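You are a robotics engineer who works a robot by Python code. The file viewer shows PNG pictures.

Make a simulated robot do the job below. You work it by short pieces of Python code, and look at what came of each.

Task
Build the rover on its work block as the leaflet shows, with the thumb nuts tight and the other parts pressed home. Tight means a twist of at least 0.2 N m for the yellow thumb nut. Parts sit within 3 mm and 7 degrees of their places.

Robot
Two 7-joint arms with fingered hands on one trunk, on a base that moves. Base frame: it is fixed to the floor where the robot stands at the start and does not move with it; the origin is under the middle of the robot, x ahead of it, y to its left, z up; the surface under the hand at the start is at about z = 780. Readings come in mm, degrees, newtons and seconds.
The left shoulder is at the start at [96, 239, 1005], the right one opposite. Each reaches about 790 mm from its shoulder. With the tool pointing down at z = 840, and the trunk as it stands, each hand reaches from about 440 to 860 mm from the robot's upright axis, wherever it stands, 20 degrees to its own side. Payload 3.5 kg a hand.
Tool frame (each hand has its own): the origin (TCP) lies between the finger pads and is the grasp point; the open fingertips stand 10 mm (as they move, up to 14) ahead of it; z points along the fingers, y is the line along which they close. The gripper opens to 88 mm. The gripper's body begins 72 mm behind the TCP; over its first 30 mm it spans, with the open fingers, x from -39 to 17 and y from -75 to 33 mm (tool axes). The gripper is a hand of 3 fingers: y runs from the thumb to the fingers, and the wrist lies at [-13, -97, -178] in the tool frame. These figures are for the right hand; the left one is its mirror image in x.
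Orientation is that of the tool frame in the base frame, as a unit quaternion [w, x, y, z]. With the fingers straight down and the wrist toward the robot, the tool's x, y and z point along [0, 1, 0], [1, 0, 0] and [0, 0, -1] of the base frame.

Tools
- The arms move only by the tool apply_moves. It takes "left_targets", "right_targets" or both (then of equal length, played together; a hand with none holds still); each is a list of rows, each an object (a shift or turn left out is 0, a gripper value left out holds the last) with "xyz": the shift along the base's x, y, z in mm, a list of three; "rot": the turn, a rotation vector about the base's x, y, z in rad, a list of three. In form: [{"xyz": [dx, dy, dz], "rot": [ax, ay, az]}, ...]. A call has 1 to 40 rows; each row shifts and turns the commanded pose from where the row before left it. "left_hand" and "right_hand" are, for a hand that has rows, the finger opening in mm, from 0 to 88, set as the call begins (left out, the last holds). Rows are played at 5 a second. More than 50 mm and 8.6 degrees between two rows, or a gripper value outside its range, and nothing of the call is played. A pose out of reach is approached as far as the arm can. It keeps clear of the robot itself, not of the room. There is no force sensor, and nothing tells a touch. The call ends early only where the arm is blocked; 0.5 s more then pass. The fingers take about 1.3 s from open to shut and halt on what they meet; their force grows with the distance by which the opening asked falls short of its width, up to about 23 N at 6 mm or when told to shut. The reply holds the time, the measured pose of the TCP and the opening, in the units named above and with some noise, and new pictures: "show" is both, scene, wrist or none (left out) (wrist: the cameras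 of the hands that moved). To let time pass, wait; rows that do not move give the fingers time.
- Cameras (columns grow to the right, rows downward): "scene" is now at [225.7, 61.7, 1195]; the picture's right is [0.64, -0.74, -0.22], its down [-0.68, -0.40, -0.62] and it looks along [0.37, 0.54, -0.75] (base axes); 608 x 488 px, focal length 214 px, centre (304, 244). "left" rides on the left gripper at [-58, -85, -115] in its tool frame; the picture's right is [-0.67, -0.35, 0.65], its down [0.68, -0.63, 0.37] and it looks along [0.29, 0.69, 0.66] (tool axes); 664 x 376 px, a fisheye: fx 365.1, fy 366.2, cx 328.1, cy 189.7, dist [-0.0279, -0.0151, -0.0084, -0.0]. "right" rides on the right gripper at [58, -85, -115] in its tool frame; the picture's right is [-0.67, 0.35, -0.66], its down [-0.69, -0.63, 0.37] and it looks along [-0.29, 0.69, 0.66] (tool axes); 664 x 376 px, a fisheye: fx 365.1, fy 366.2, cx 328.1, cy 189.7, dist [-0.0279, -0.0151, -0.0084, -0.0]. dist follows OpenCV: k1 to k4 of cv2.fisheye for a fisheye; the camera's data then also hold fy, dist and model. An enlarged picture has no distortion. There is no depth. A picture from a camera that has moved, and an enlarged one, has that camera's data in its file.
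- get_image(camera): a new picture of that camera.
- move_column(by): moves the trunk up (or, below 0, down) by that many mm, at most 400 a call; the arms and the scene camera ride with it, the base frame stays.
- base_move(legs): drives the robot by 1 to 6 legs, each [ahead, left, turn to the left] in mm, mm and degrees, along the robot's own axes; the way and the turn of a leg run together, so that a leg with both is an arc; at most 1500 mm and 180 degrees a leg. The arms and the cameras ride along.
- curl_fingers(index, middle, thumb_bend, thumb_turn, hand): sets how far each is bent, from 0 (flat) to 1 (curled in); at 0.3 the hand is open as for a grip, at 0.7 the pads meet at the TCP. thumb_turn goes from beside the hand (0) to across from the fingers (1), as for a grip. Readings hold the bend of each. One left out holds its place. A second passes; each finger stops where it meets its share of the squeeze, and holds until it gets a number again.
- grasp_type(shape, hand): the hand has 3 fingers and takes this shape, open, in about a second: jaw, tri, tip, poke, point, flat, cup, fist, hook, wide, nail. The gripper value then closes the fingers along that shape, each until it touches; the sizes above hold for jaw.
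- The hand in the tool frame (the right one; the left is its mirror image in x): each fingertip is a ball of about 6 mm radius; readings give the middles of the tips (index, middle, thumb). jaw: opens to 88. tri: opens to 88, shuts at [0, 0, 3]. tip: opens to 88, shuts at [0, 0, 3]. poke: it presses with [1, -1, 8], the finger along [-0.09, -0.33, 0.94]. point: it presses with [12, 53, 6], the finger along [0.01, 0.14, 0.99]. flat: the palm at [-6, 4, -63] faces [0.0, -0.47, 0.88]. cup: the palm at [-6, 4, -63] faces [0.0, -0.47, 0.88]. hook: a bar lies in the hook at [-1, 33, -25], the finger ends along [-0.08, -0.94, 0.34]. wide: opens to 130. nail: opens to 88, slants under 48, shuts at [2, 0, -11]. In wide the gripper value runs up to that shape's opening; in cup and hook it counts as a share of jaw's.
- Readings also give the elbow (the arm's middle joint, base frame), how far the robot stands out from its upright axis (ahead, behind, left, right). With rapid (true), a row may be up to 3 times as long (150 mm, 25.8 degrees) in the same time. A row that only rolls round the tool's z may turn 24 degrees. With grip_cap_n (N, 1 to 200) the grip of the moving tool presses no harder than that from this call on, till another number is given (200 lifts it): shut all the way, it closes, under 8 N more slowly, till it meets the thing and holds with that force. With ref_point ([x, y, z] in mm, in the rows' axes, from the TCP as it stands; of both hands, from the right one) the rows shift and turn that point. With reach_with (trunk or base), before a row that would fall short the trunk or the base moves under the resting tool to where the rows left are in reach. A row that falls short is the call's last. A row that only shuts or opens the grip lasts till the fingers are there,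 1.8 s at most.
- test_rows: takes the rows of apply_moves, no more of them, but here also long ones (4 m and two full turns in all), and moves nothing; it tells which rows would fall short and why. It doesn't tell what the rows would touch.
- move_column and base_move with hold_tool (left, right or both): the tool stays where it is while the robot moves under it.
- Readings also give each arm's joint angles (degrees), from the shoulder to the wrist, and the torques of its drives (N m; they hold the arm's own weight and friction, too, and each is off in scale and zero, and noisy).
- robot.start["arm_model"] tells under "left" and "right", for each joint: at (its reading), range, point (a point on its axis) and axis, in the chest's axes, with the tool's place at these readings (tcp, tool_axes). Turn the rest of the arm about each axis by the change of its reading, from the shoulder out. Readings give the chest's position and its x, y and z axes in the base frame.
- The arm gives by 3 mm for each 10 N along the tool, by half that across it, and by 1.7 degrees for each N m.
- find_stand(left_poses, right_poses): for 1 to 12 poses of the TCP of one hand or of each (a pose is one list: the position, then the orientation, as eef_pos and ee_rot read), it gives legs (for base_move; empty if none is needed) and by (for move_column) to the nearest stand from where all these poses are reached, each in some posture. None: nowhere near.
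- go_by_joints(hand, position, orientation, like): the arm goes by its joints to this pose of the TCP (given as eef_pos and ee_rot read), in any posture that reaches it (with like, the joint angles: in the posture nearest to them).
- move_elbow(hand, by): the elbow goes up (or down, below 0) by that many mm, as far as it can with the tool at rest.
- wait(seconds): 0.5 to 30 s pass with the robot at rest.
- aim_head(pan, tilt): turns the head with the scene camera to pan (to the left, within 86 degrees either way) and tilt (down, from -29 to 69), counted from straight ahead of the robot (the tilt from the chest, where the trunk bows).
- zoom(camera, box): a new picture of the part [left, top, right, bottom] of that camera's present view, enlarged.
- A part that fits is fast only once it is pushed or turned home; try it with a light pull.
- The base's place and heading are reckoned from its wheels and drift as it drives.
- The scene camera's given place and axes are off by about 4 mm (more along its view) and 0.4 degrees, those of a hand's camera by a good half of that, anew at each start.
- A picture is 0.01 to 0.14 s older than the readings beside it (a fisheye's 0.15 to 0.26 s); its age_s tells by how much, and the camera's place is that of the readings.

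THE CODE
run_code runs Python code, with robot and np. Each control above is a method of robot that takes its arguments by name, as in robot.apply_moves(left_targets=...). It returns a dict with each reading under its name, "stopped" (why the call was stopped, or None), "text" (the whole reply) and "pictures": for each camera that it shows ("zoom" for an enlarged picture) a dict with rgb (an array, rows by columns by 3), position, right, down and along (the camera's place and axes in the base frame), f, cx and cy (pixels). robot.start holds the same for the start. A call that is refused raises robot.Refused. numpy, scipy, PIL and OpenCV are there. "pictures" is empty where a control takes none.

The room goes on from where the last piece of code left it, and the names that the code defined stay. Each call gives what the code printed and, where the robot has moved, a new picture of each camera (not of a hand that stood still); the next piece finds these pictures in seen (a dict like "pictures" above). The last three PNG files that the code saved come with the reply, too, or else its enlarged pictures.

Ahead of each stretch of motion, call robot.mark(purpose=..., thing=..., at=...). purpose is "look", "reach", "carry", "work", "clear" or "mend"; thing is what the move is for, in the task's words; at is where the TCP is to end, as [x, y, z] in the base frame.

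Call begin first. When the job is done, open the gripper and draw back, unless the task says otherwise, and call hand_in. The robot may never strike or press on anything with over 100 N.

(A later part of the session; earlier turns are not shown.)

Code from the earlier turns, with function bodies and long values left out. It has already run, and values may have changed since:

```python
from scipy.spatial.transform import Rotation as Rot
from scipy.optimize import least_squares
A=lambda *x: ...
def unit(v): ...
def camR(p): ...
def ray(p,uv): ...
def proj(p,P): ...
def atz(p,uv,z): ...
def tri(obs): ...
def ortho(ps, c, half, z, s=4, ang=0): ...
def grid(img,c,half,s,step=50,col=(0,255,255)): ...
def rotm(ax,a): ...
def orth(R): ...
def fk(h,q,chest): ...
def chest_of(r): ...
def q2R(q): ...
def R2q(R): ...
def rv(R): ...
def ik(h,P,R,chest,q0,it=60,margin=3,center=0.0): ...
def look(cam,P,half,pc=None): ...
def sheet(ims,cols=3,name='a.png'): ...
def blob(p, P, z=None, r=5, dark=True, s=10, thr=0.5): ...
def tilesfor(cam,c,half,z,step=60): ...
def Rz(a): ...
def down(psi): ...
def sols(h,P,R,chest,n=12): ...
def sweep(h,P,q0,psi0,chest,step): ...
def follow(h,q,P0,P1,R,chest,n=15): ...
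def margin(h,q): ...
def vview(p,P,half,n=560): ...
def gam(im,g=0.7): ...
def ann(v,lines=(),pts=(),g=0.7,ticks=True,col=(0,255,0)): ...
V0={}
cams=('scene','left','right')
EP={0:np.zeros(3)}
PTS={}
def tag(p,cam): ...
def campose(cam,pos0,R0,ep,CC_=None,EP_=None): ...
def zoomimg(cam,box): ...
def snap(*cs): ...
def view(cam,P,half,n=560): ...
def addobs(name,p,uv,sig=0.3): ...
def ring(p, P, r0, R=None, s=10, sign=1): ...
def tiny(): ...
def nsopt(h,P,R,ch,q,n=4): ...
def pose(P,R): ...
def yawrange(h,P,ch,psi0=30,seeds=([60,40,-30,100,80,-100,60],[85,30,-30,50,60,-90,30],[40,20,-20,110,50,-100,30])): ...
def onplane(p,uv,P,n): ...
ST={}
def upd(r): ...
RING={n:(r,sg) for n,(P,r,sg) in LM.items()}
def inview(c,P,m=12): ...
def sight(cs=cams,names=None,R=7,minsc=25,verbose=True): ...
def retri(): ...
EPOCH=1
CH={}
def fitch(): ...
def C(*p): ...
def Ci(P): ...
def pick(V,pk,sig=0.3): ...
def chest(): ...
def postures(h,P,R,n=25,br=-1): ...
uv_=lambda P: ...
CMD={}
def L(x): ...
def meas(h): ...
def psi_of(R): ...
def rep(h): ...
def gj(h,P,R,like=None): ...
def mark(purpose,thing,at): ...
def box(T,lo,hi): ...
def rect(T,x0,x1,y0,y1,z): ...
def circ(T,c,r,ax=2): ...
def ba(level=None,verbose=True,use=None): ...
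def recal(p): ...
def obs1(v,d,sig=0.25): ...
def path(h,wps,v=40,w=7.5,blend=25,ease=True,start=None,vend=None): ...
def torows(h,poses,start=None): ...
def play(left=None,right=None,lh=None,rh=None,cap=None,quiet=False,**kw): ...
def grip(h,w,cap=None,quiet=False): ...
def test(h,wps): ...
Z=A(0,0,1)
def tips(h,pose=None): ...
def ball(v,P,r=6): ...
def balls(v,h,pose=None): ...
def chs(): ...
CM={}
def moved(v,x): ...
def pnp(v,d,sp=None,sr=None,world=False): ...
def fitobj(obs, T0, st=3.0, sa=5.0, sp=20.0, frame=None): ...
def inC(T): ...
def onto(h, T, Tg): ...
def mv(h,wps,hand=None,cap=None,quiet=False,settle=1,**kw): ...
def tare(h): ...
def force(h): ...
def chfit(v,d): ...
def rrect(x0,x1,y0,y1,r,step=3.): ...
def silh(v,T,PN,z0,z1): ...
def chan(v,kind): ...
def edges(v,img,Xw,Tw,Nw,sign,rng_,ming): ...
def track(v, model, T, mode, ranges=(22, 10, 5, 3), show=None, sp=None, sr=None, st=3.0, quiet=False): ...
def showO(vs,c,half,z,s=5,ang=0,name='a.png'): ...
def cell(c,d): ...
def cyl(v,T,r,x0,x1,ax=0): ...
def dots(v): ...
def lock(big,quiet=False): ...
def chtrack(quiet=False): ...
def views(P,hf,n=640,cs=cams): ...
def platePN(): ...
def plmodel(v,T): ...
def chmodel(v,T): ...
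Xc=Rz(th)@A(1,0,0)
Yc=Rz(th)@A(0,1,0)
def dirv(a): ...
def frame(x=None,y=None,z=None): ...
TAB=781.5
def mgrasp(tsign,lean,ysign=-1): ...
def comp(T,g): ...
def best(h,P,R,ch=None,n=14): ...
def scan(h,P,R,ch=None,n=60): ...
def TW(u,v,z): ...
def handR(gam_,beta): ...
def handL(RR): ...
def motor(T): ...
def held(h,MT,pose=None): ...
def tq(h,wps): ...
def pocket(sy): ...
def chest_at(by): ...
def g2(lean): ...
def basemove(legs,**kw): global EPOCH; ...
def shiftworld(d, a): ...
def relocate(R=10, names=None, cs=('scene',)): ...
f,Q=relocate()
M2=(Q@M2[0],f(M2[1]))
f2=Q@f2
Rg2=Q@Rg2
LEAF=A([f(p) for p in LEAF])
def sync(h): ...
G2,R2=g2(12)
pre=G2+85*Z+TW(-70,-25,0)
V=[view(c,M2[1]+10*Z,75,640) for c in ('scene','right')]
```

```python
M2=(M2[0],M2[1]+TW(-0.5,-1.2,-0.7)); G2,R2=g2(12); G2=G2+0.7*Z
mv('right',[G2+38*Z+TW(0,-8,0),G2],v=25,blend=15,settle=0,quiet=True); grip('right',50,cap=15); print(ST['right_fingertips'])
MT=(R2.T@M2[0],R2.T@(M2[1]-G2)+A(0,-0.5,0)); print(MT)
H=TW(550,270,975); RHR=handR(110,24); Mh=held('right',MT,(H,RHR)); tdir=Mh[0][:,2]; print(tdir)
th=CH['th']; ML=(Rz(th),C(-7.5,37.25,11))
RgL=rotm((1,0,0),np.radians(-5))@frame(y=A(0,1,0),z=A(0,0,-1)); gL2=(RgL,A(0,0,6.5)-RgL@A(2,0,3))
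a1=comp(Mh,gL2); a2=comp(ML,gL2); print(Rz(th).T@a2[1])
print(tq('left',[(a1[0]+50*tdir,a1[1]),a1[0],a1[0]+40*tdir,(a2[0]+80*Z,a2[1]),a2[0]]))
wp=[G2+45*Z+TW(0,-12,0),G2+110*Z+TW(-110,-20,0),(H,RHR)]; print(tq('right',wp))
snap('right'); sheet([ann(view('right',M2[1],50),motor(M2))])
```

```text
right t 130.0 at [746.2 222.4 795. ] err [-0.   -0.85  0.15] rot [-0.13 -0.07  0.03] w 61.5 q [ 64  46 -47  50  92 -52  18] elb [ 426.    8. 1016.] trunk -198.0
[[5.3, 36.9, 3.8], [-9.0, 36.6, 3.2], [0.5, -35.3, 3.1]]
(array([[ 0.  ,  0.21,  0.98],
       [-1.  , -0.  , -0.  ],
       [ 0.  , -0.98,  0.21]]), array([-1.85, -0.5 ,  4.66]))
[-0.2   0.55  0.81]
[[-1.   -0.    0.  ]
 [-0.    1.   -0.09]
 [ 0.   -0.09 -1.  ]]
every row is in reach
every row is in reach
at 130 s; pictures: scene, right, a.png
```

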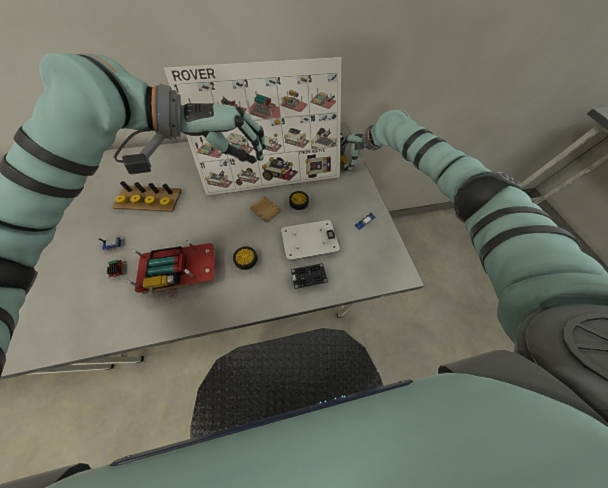

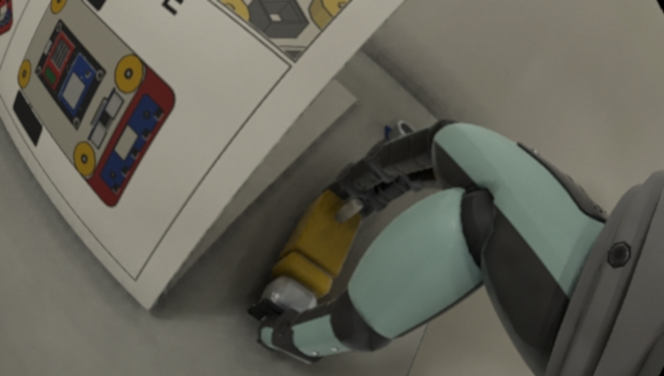

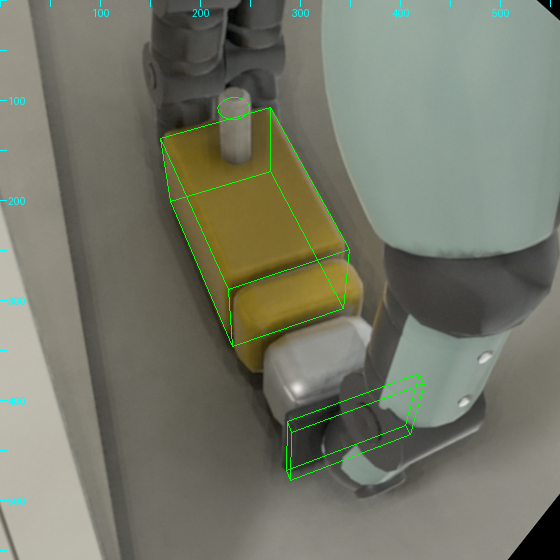

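```python
MT=(MT[0],MT[1]+A(0,1.2,0)); Mh=held('right',MT,(H,RHR)); a1=comp(Mh,gL2)
mark('carry','second motor',H)
pr=path('right',wp,blend=45); pl=path('left',[(a1[0]+42*tdir,a1[1])],v=15)
play(left=pl,right=pr+pr[-1:]*2,lh=36)
snap()
V=[view(c,Mh[1]+10*tdir,52,560) for c in cams]
sheet([ann(v,motor(Mh)+[(l,(255,255,0)) for l in balls(v,'left',meas('left'))]) for v in V],3)
```

```text
left t 134.7 at [ 413.1  473.  1014.1] err [1.31 0.08 0.88] rot [ 0.11  0.28 -0.12] w 35.8 q [ 55  48 -26 107 130 -72 -18] elb [126. 752. 996.] trunk -198.0
right t 134.7 at [425.1 438.9 975.8] err [ 0.61 -2.93  0.8 ] rot [0.22 0.26 0.15] w 61.8 q [ 45  42 -39 127  48 -54 116] elb [369. -23. 940.] trunk -198.0
at 135 s; pictures: scene, right, left, a.png
```

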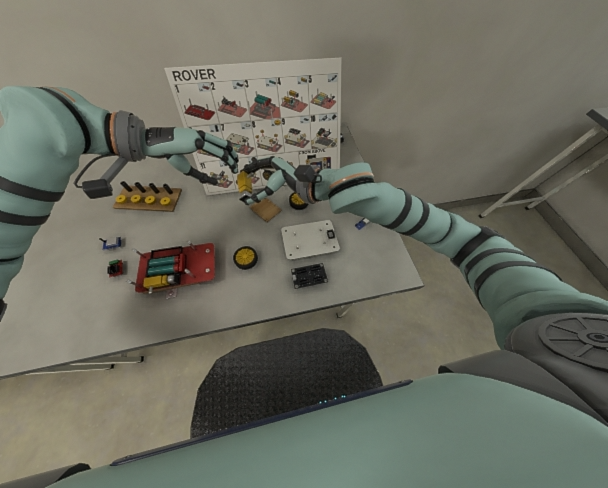

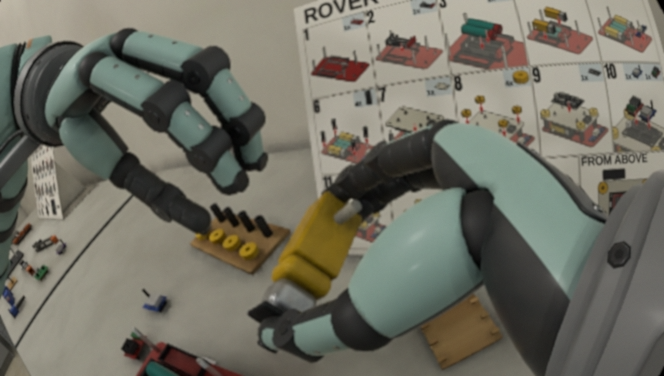

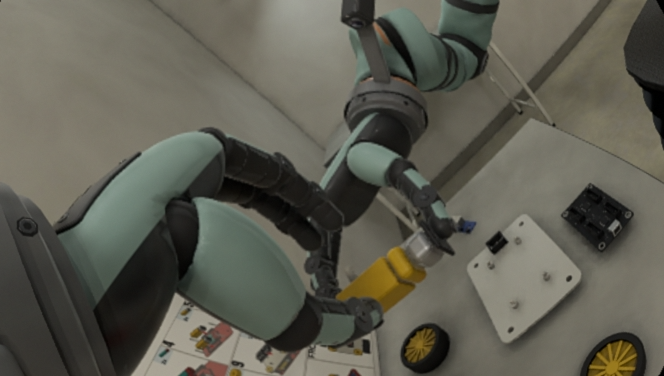

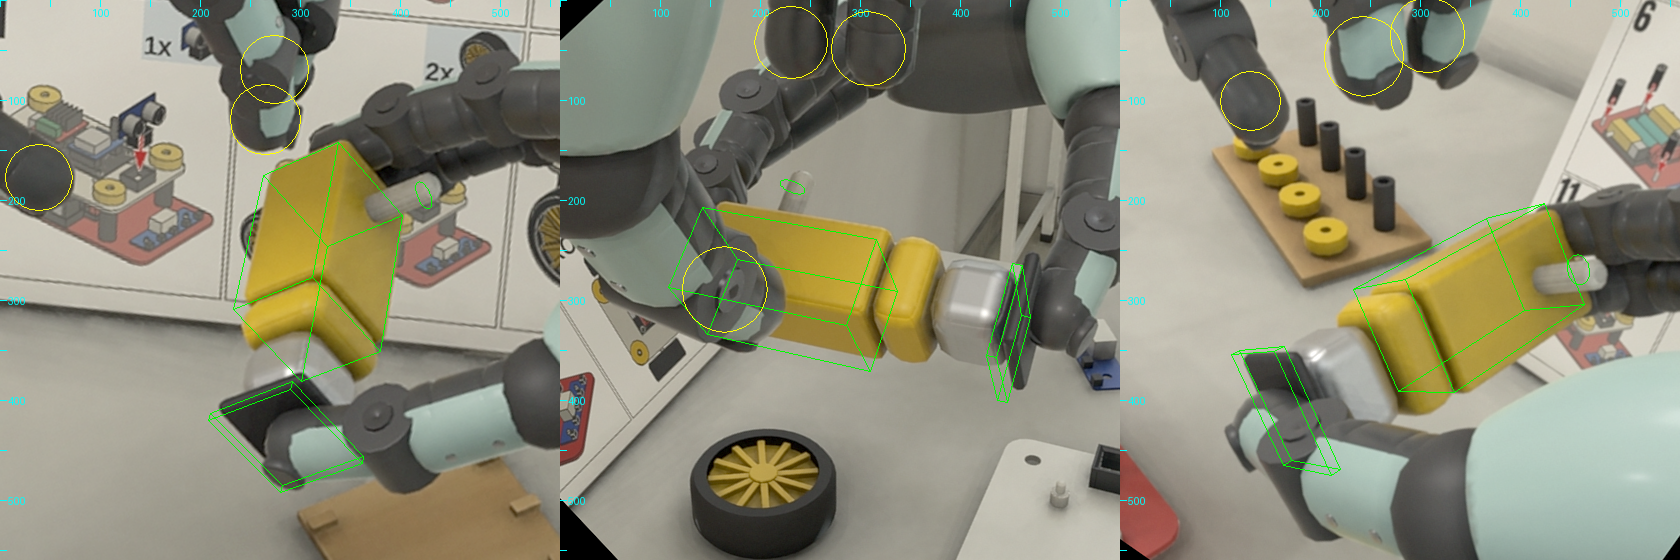

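```python
Mh=(Mh[0],Mh[1]+Mh[0]@A(1.5,2,0)); a1=comp(Mh,gL2)
mark('reach','second motor',a1[0])
mv('left',[(a1[0]+15*tdir,a1[1]),a1[0]],v=15,quiet=True,settle=0)
grip('left',8,cap=20); print(ST['left_fingertips'])
assert 12<ST['left_gripper_width']<19
mark('clear','second motor',C(185,95,125)); grip('right',76,quiet=True)
mark('carry','second motor',a2[0])
OBSR=(C(190,90,125),down(112)); print(tq('right',[H-30*RHR[:,2],OBSR]))
pr=path('right',[H-35*RHR[:,2],H-35*RHR[:,2]+A(0,0,0.1),OBSR],v=18); pl=path('left',[a1[0]+30*tdir,(a2[0]+85*Z,a2[1]),a2[0]+11*Z],blend=35)
play(left=[CMD['left']]*1+pl+pl[-1:]*2,right=pr[:2]+pr[1:2]*2+pr[2:])
snap(); chtrack()
Tm=(ML[0],ML[1]+11*Z); V=views(Tm[1],48)
sheet([ann(v,motor(Tm)+pocket(1)) for v in V],3)
```

```text
left t 137.1 at [419.8 447.4 978.3] err [ 0.43 -0.29 -2.12] rot [0.24 0.22 0.02] w 16.9 q [ 53  43 -29 106 123 -70 -20] elb [132. 739. 976.] trunk -198.0
[[-5.4, 13.3, 3.2], [8.9, 13.5, 2.4], [-0.5, -12.5, 1.9]]
every row is in reach
left t 143.6 at [325.3 644.5 841.5] err [-0.39  0.62 -1.01] rot [-0.06  0.   -0.18] w 16.0 q [ 43  73 -45 131  69 -90  94] elb [  15.  807. 1046.] trunk -198.0
right t 143.6 at [439.5 476.4 937.1] err [-0.44 -0.38  1.08] rot [-0.36  0.05 -0.1 ] w 77.0 q [ 86  35 -62  88 118 -74  -6] elb [ 447.  107. 1089.] trunk -198.0
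chassis shift [-0.33 -0.01 -0.  ] -0.03 83
lock left [ 1.88  0.46 -0.44] [ 0.18 -0.19 -0.02] 106
lock right [-0.5   1.91 -1.03] [ 0.16 -0.03 -0.09] 94
at 144 s; pictures: scene, right, left, a.png
```

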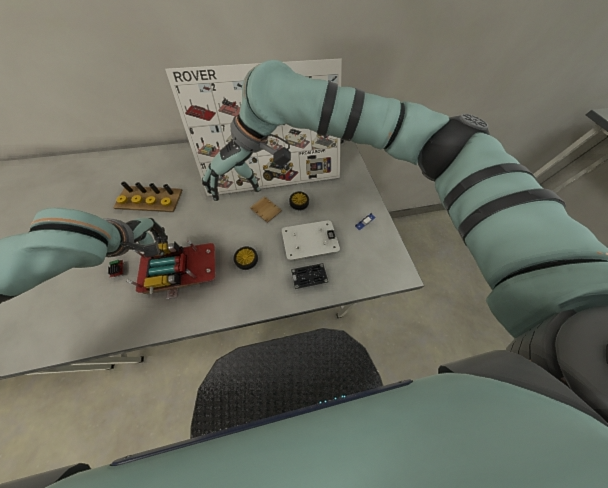

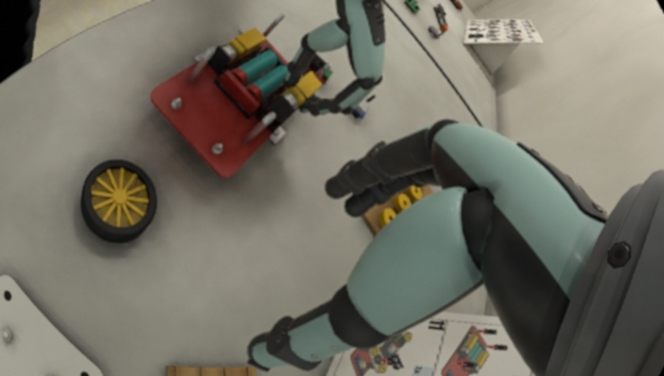

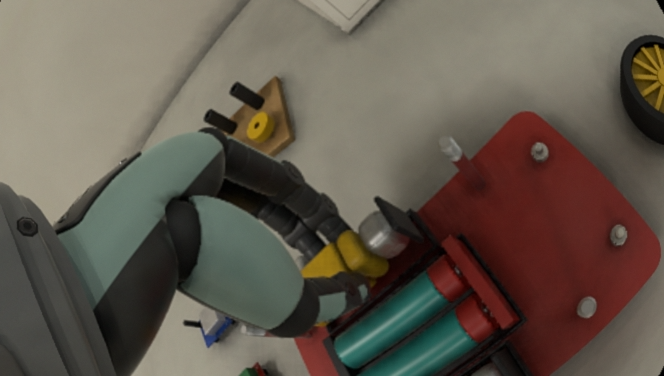

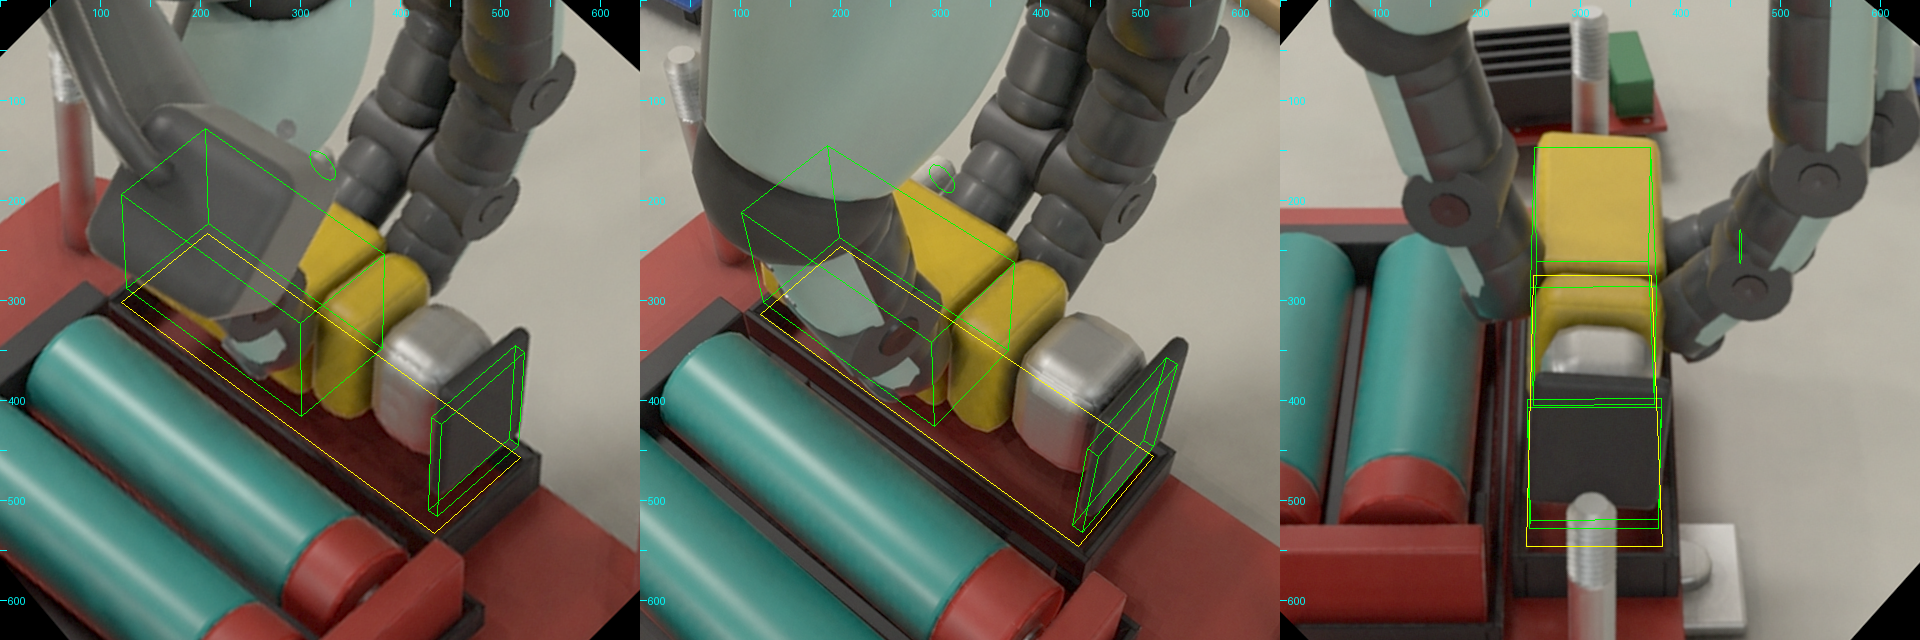

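```python
T=fitobj([(V[0],{(32.3,9.1,11):(529,333),(32.3,-9.1,-11):(437,501),(-20.8,23,0):(321,156)}),
(V[1],{(32.3,9.1,11):(550,342),(32.3,-9.1,-11):(441,517),(-20.8,23,0):(299,167)}),
(V[2],{(32.3,-9.1,11):(254,385),(32.3,9.1,11):(391,389),(32.3,-9.1,-11):(247,505),(32.3,9.1,-11):(379,511),(-32.3,-9.1,11):(259,131),(-32.3,9.1,11):(380,133)})],Tm)
th=CH['th']; ML=(Rz(th),C(-7.5,37.25,11)); print(Ci(T[1]),np.degrees(Rz(th).T@rv(T[0]@ML[0].T)))
P,R=onto('left',T,ML)
mark('work','second motor',P)
mv('left',[(P+11*Z,R),P+8.3*Z],v=3,w=2,quiet=True,settle=2); tare('left')
snap(); Tm=(ML[0],ML[1]+8.3*Z); V=views(Tm[1]+12*Xc,38)
sheet([ann(v,motor(Tm),g=0.55) for v in V],3)
```

```text
fit px [array([0.7, 1.2, 1.4]), array([6.6, 4.4, 3.3]), array([3. , 0.7, 2.7, 0.1, 4.1, 3.1])] sd [0.07 0.13 0.14 0.18 0.33 0.14]
[-7.51 37.66 25.35] [-3.3  -0.42  0.25]
lock left [0.25 1.02 0.31] [ 0.17 -0.15 -0.02] 105
lock right [-0.34  1.05 -0.96] [ 0.18  0.01 -0.13] 94
at 145 s; pictures: scene, left, a.png
```

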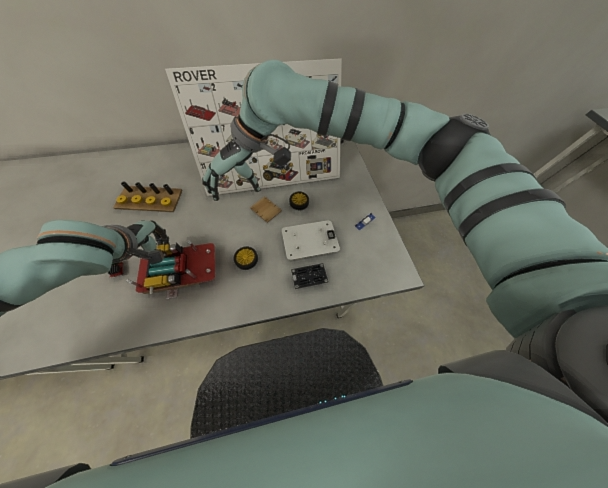

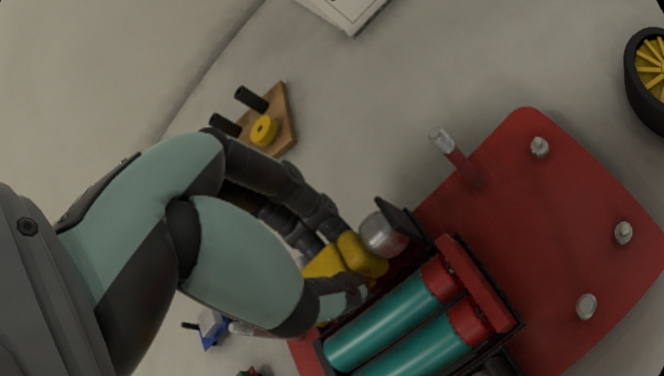

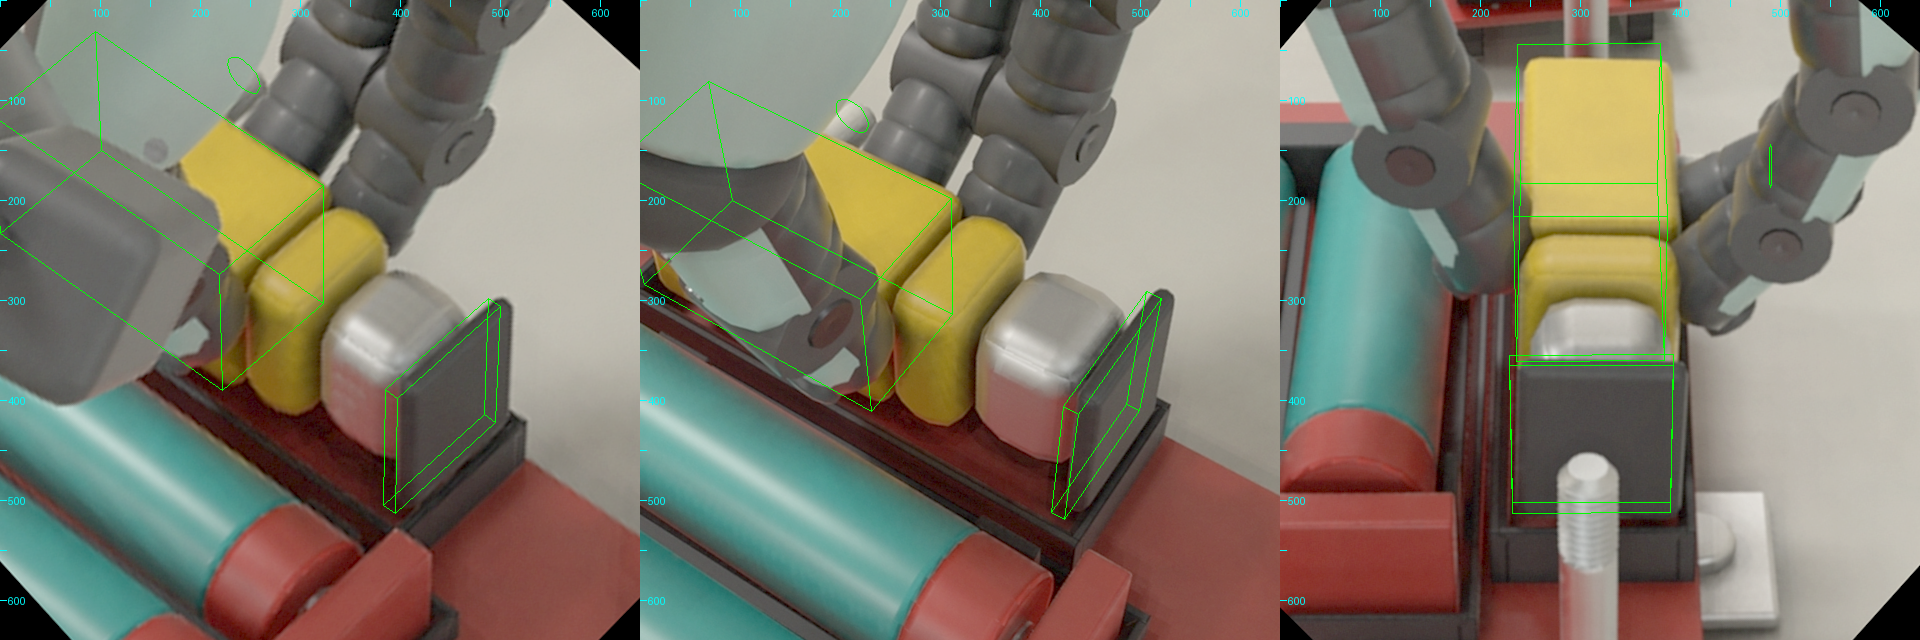

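```python
P=P-0.8*Xc-0.9*Yc
mv('left',[P+8.5*Z,P+4*Z],v=2,quiet=True,settle=0,blend=0); force('left')
mv('left',[P-1*Z],v=2,quiet=True,settle=2); force('left')
snap(); V=views(ML[1]+12*Xc,38,560)
sheet([ann(v,motor(ML),g=0.55) for v in V],3)
```

```text
push(chassis axes) [ 2.1  0.2 -3. ] moved [-1.49 -1.13 -3.4 ] asked [-0.78 -0.92 -4.3 ] tips [[-5.9, 13.0, 2.3], [8.9, 13.5, 2.4], [-1.2, -13.1, 1.8]]
  push(chassis axes) [  2.4   0.6 -11.5] moved [-1.57 -1.08 -6.12] asked [-0.78 -0.92 -9.3 ] tips [[-5.9, 13.0, 2.3], [9.8, 12.4, 2.5], [0.6, -12.4, 2.4]]
lock left [1.18 1.1  0.22] [ 0.23 -0.11  0.13] 105
lock right [-0.59  1.64 -1.02] [ 0.28 -0.1  -0.05] 93
at 147 s; pictures: scene, left, a.png
```

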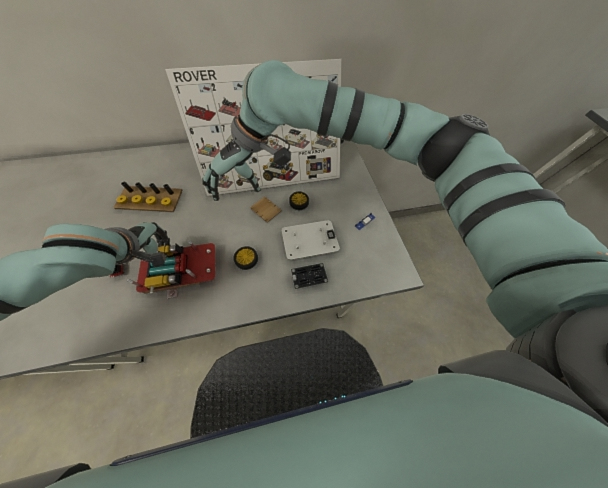

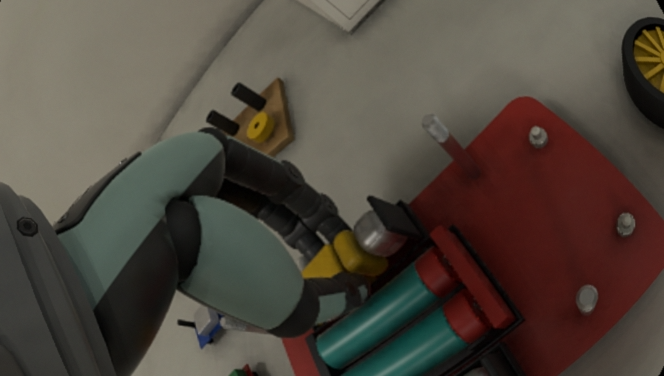

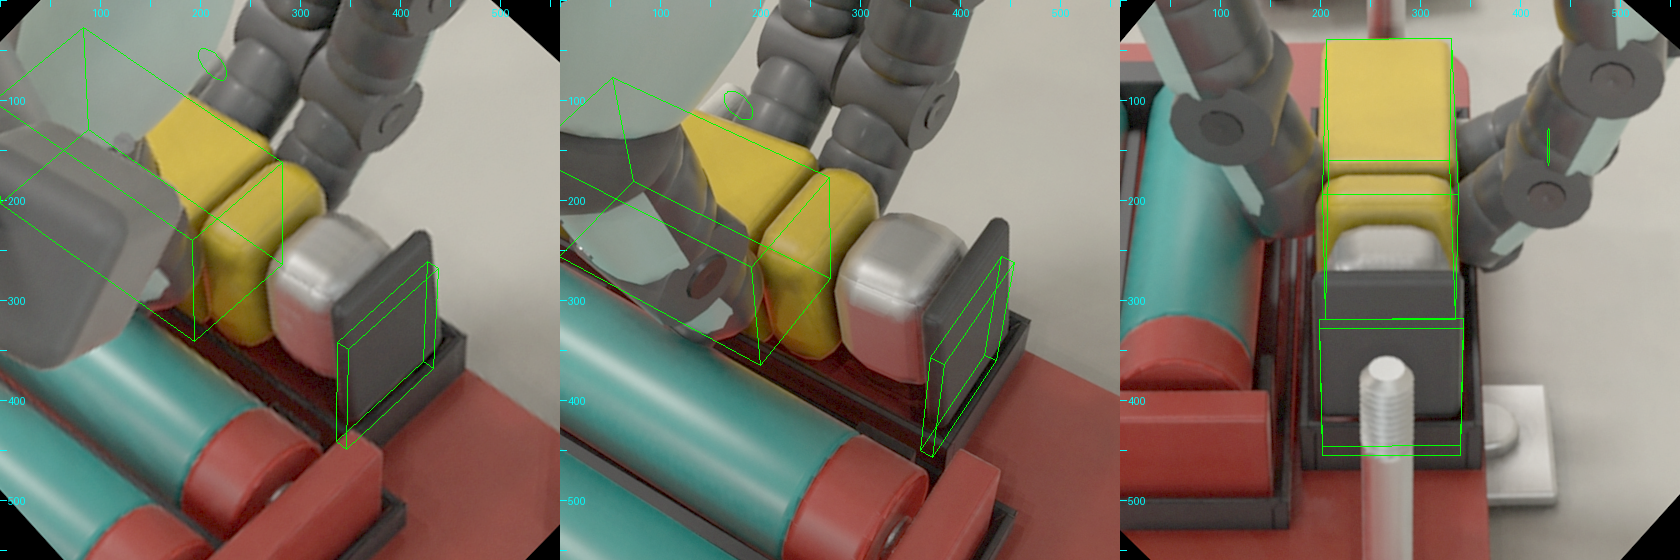

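```python
mv('left',[P+2*Z+0.4*Yc],v=4,quiet=True,settle=0); grip('left',24,quiet=True)
offL=P-comp(ML,gL2)[0]; print(Rz(th).T@offL)
Rq=CMD['left'][1]; Pq=C(4,37.25,22+6)+0.5*Yc-Rq@A(1,0,3)
mv('left',[P+17*Z,Pq+11*Z],v=8,quiet=True,settle=0); grip('left',2,cap=200,quiet=True); print(ST['left_fingertips'])
snap(); chtrack(); th=CH['th']; ML=(Rz(th),C(-7.5,37.25,11)); V=views(ML[1]+12*Xc+4*Z,38,560)
sheet([ann(v,motor(ML),g=0.55) for v in V],3)
```

```text
[-0.42 -1.68 -3.39]
[[-5.2, 7.1, 2.9], [9.9, 7.9, 3.4], [0.0, -8.1, 1.7]]
chassis shift [ 0.94 -1.09 -0.  ] -0.05 89
lock left [0.67 1.51 0.51] [ 0.2  -0.07  0.03] 106
lock right [ 0.06  1.2  -0.64] [ 0.15  0.02 -0.04] 108
at 151 s; pictures: scene, left, a.png
```

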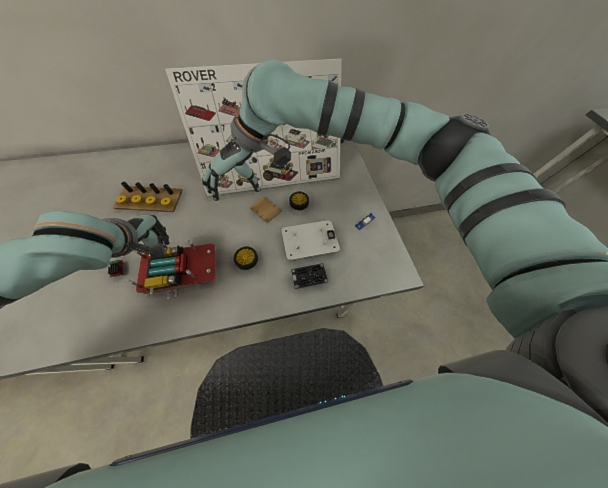

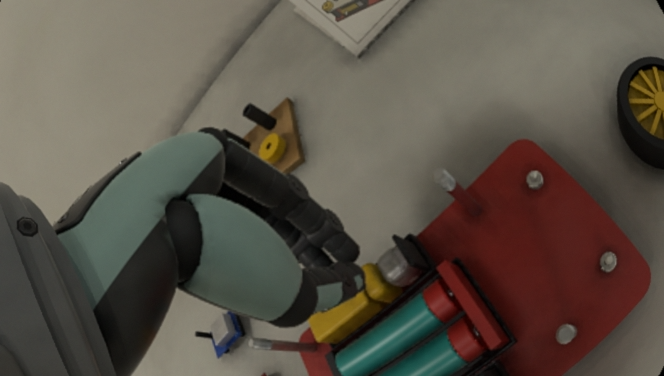

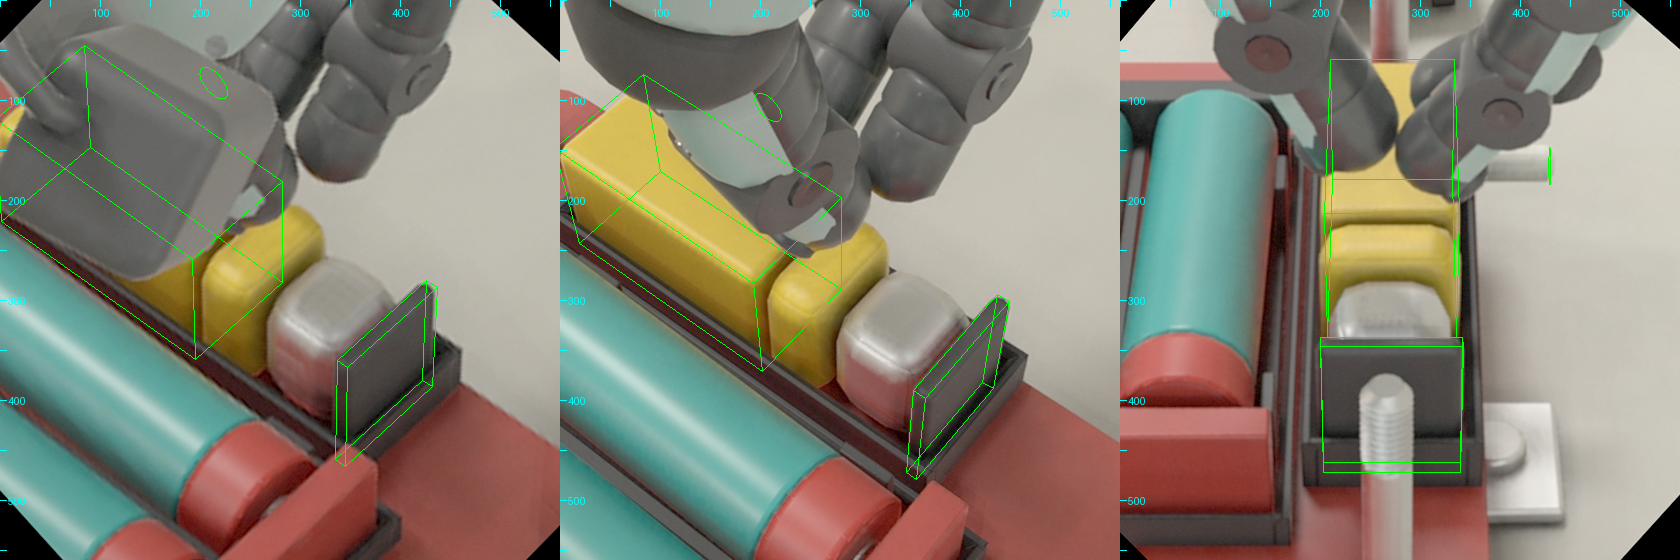

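```python
Pq=Pq+1*Xc-1*Yc
mv('left',[Pq+5*Z],v=4,quiet=True,settle=0); tare('left')
mv('left',[Pq-5.5*Z],v=2.5,quiet=True,settle=0); force('left')
LSm=(PTS['line_h1']+PTS['line_h2'])/2; d=PTS['line_h1']-PTS['line_h2']; LS=(frame(y=d*A(1,1,0),z=Z),A(LSm[0],LSm[1],TAB)); print(LS,np.linalg.norm(d))
Rg=down(psi_of(LS[0])); G=LS[1]+LS[0]@A(-3.2,0,0)+11.3*Z
HOLD=(C(-37,0,16.3+9+25),down(th))
print(tq('right',[(G+70*Z,Rg),G,G+90*Z,(C(85,0,90),down(th+90)),C(85,0,15)])); print(tq('left',[Pq+55*Z,HOLD]))
mark('clear','second motor',HOLD[0])
mv('left',[Pq+55*Z,(HOLD[0]+20*Z,HOLD[1]),HOLD[0]],quiet=True,settle=0)
mark('reach','line sensor',G)
upd(robot.grasp_type(shape='tip',hand='right')); print(ST['right_fingertips'])
mv('right',[(G+80*Z+TW(0,30,0),Rg),G+22*Z],hand=34,cap=12,blend=40,settle=2); print(ST['right_fingertips'])
snap(); chtrack()
def linesens(T): return rect(T,-10,10,-36.5,36.5,1.6)+box(T,(-9.2,-11.5,1.6),(2.8,11.5,11.1))+circ(T,(0,25.9,1.6),2.5)+circ(T,(0,-25.9,1.6),2.5)
V=[view(c,LS[1]+10*Z,45,640) for c in ('scene','right')]
sheet([ann(v,linesens(LS)+[(l,(255,255,0)) for l in balls(v,'right',meas('right'))]) for v in V],3)
```

```text
push(chassis axes) [ -0.9  -0.5 -10. ] moved [-0.59 -0.6  -6.47] asked [  0.    0.  -10.5] tips [[-5.4, 6.2, 3.0], [9.9, 7.9, 3.4], [-1.1, -7.2, 3.2]]
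(array([[ 0.67, -0.74,  0.  ],
       [ 0.74,  0.67,  0.  ],
       [-0.  , -0.  ,  1.  ]]), array([520.86, 151.74, 781.5 ])) 51.73680615433429
right hand would fall short: row 4, 5 (row 4: the arm would meet the other arm; short by 11.0 mm and 3.0 degrees; the last pose is in reach with the t
every row is in reach
[[1.8, 49.8, 1.8], [-7.4, -2.4, -35.5], [0.0, -50.6, 1.2]]
right t 162.4 at [518.7 150.1 814.2] err [-0.01  0.73 -0.6 ] rot [-0.36 -0.03 -0.32] w 33.6 q [ 54  67 -51  86 145 -99 -65] elb [ 388.  -97. 1049.] trunk -198.0
[[0.0, 23.1, 2.9], [-7.1, -3.1, -39.0], [0.1, -23.8, 3.1]]
chassis shift [-0.24 -0.   -0.  ] -0.02 69
at 162 s; pictures: scene, right, left, a.png
```

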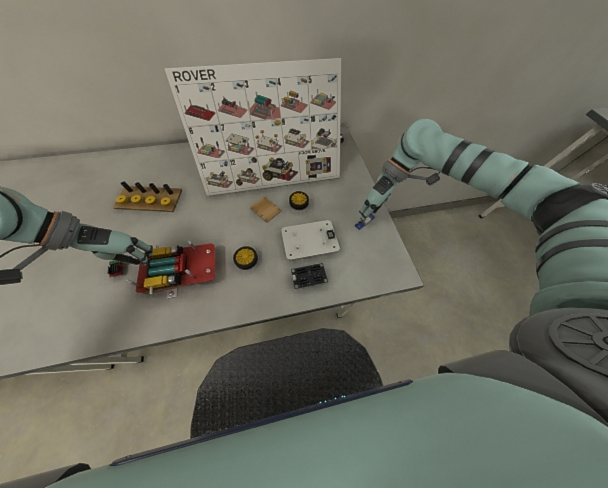

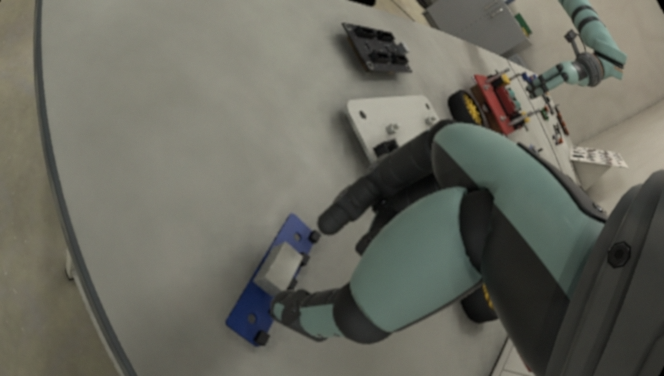

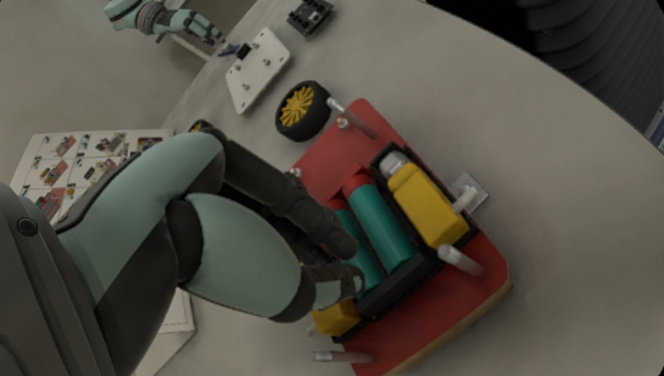

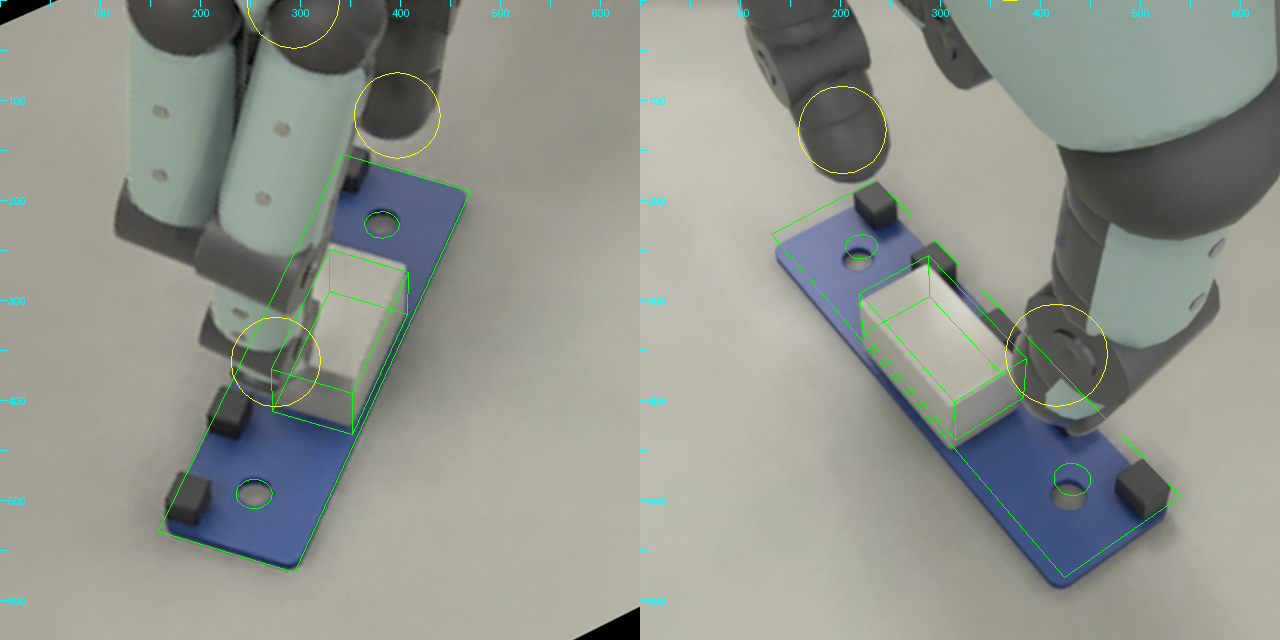

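```python
G=G-1.3*Z; th=CH['th']
gS=(LS[0].T@Rg,LS[0].T@(G-LS[1])+A(0,0,1.5)); TS=(Rz(th),C(88.3,0,3.5)); a2=comp(TS,gS)
print(tq('right',[G,G+90*Z,(a2[0]+70*Z,a2[1]),a2[0]]))
mv('right',[G],v=10,settle=0,quiet=True); grip('right',10,cap=15); print(ST['right_fingertips'])
mark('carry','line sensor',a2[0])
mv('right',[G+85*Z,(a2[0]+65*Z+20*Xc,a2[1]),a2[0]+11*Z],blend=35,settle=2)
snap(); chtrack()
Tm=(TS[0],TS[1]+11*Z); V=views(Tm[1],42)
sheet([ann(v,linesens(Tm),pts=[C(CM['pL']),C(CM['pR'])]) for v in V],3)
```

```text
every row is in reach
right t 164.5 at [517.9 148.8 790.3] err [-0.81 -0.57 -1.2 ] rot [-0.26  0.01 -0.32] w 20.1 q [ 52  65 -51  84 142 -98 -67] elb [ 387.  -91. 1036.] trunk -198.0
[[1.4, 14.0, 2.8], [-7.3, -3.0, -45.4], [0.8, -14.0, 1.5]]
right t 170.4 at [318.3 545.1 837.9] err [-0.92 -0.11  0.88] rot [-0.05  0.32 -0.27] w 20.1 q [  88    4  -81   93   80 -120  148] elb [ 378.  251. 1048.] trunk -198.0
chassis shift [-0.34 -0.05 -0.  ] 0.03 37
lock left [-0.09  2.3   1.93] [-0.24 -0.09  0.  ] 69
lock right [0.49 0.65 0.55] [ 0.03 -0.19 -0.05] 56
at 170 s; pictures: scene, right, a.png
```

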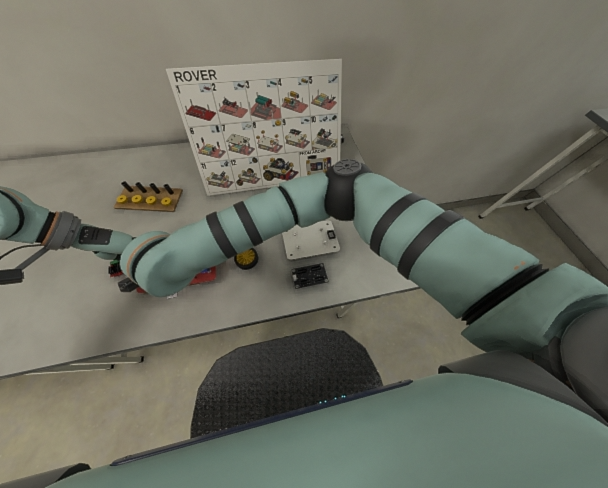

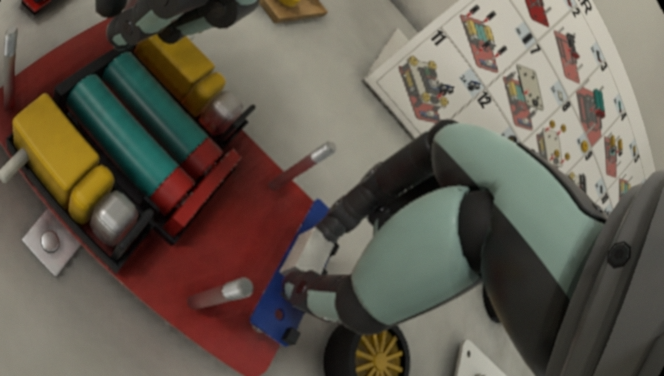

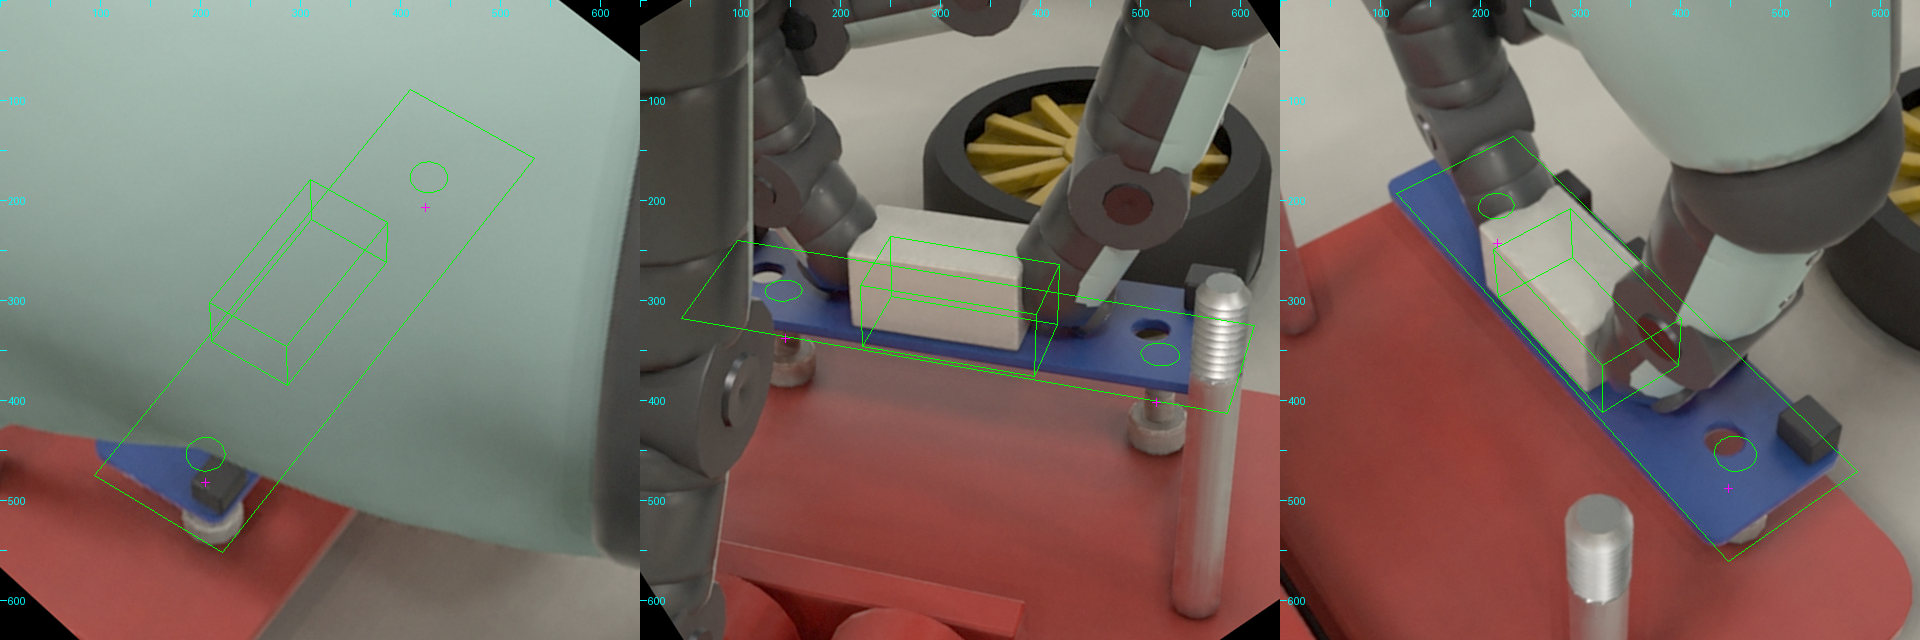

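```python
def trackn(vs,model,T,pts=(),ranges=(20,10,5,3),st=3.,sz=5.):
    imgs={}; x=np.zeros(6); pri=A(20,20,sz,st,st,10)
    cur=lambda x:(Rot.from_rotvec(np.radians(x[3:])).as_matrix()@T[0],T[1]+x[:3])
    def pres(x):
        R,t=cur(x); return [proj(v,A(list(d.keys()))@R.T+t)-A(list(d.values())) for v,d in pts]
    if pts: x=least_squares(lambda x:np.r_[np.concatenate([r.ravel() for r in pres(x)]),x/pri],x).x
    for rg in ranges:
        R,t=cur(x); D=[]
        for i,v in enumerate(vs):
            for X,Tn,N,kind,sign,ming in model(v,(R,t)):
                if (i,kind) not in imgs: imgs[i,kind]=chan(v,kind)
                u,n,ok=edges(v,imgs[i,kind],X@R.T+t,Tn@R.T,N@R.T,sign,rg,ming); D.append((v,X[ok],u[ok],n[ok]))
        c=max(.8,rg/5)
        def res(x): R,t=cur(x); return [((proj(v,X@R.T+t)-U)*N).sum(1) for v,X,U,N in D]
        def f(x): r=np.concatenate(res(x)); return np.r_[r/(1+(r/c)**2)**.4/3,np.concatenate([r.ravel() for r in pres(x)]+[[]])/1.2,x/pri]
        s=least_squares(f,x); x=s.x
    print('edges',[(v['cam'],int((np.abs(r)<1.5).sum()),len(r)) for (v,*_),r in zip(D,res(x))],'px',[np.linalg.norm(r,axis=1).round(1) for r in pres(x)],'sd',np.sqrt(np.diag(np.linalg.inv(s.jac.T@s.jac))))
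    return cur(x)
def offsets(v,T,PN,z0,z1,kind,sign,ming=4,rg=10):
    X,Tn,N=silh(v,T,PN,z0,z1); R,t=T; u,n,ok=edges(v,chan(v,kind),X@R.T+t,Tn@R.T,N@R.T,sign,rg,ming)
    off=A([((R.T@(atz(v,uu,t[2]+x[2])-t)-x)@nn) for uu,x,nn in zip(u,X,N)])
    print(v['cam'],[(d[:2],float(np.median(off[ok&(N@A(d)>.99)]).round(2))) for d in ((1,0,0),(-1,0,0),(0,1,0),(0,-1,0)) if (ok&(N@A(d)>.99)).any()])
for c,(u1,u2) in zip(cams,[((150,334),(426,197)),((267,429),(267,175)),((172,371),(415,168))]):
    v=recal(V0['line',c]); p1,p2=atz(v,u1,783.5),atz(v,u2,783.5); T0=(frame(y=p1-p2,z=Z),(p1+p2)/2-1.6*Z); print(np.linalg.norm(p1-p2),end=' ')
    offsets(v,T0,rrect(-10,10,-36.5,36.5,2.1,2),0,1.6,'blue',1)
V2=views(TS[1]+8*Z,36,900,cs=('left','right'))
sheet([ann(v,pts=[C(CM['pL']),C(CM['pR'])]+[C(88.3,y,z) for y in (25.9,-25.9) for z in (0,3.5)]) for v in V2],3)
```

```text
51.88599746009494 scene [((1, 0), -0.14), ((-1, 0), -0.18), ((0, 1), -0.76), ((0, -1), -0.53)]
51.957905744661176 left [((1, 0), -0.13), ((-1, 0), 0.03), ((0, 1), -0.86), ((0, -1), -0.55)]
51.85709469649997 right [((1, 0), -0.12), ((-1, 0), -0.08), ((0, 1), -0.61), ((0, -1), -0.52)]
lock left [-0.26  2.33  1.74] [-0.26 -0.15  0.  ] 78
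lock right [ 0.09  1.12 -0.42] [ 0.13 -0.38 -0.19] 50
at 170 s; pictures: a.png
```

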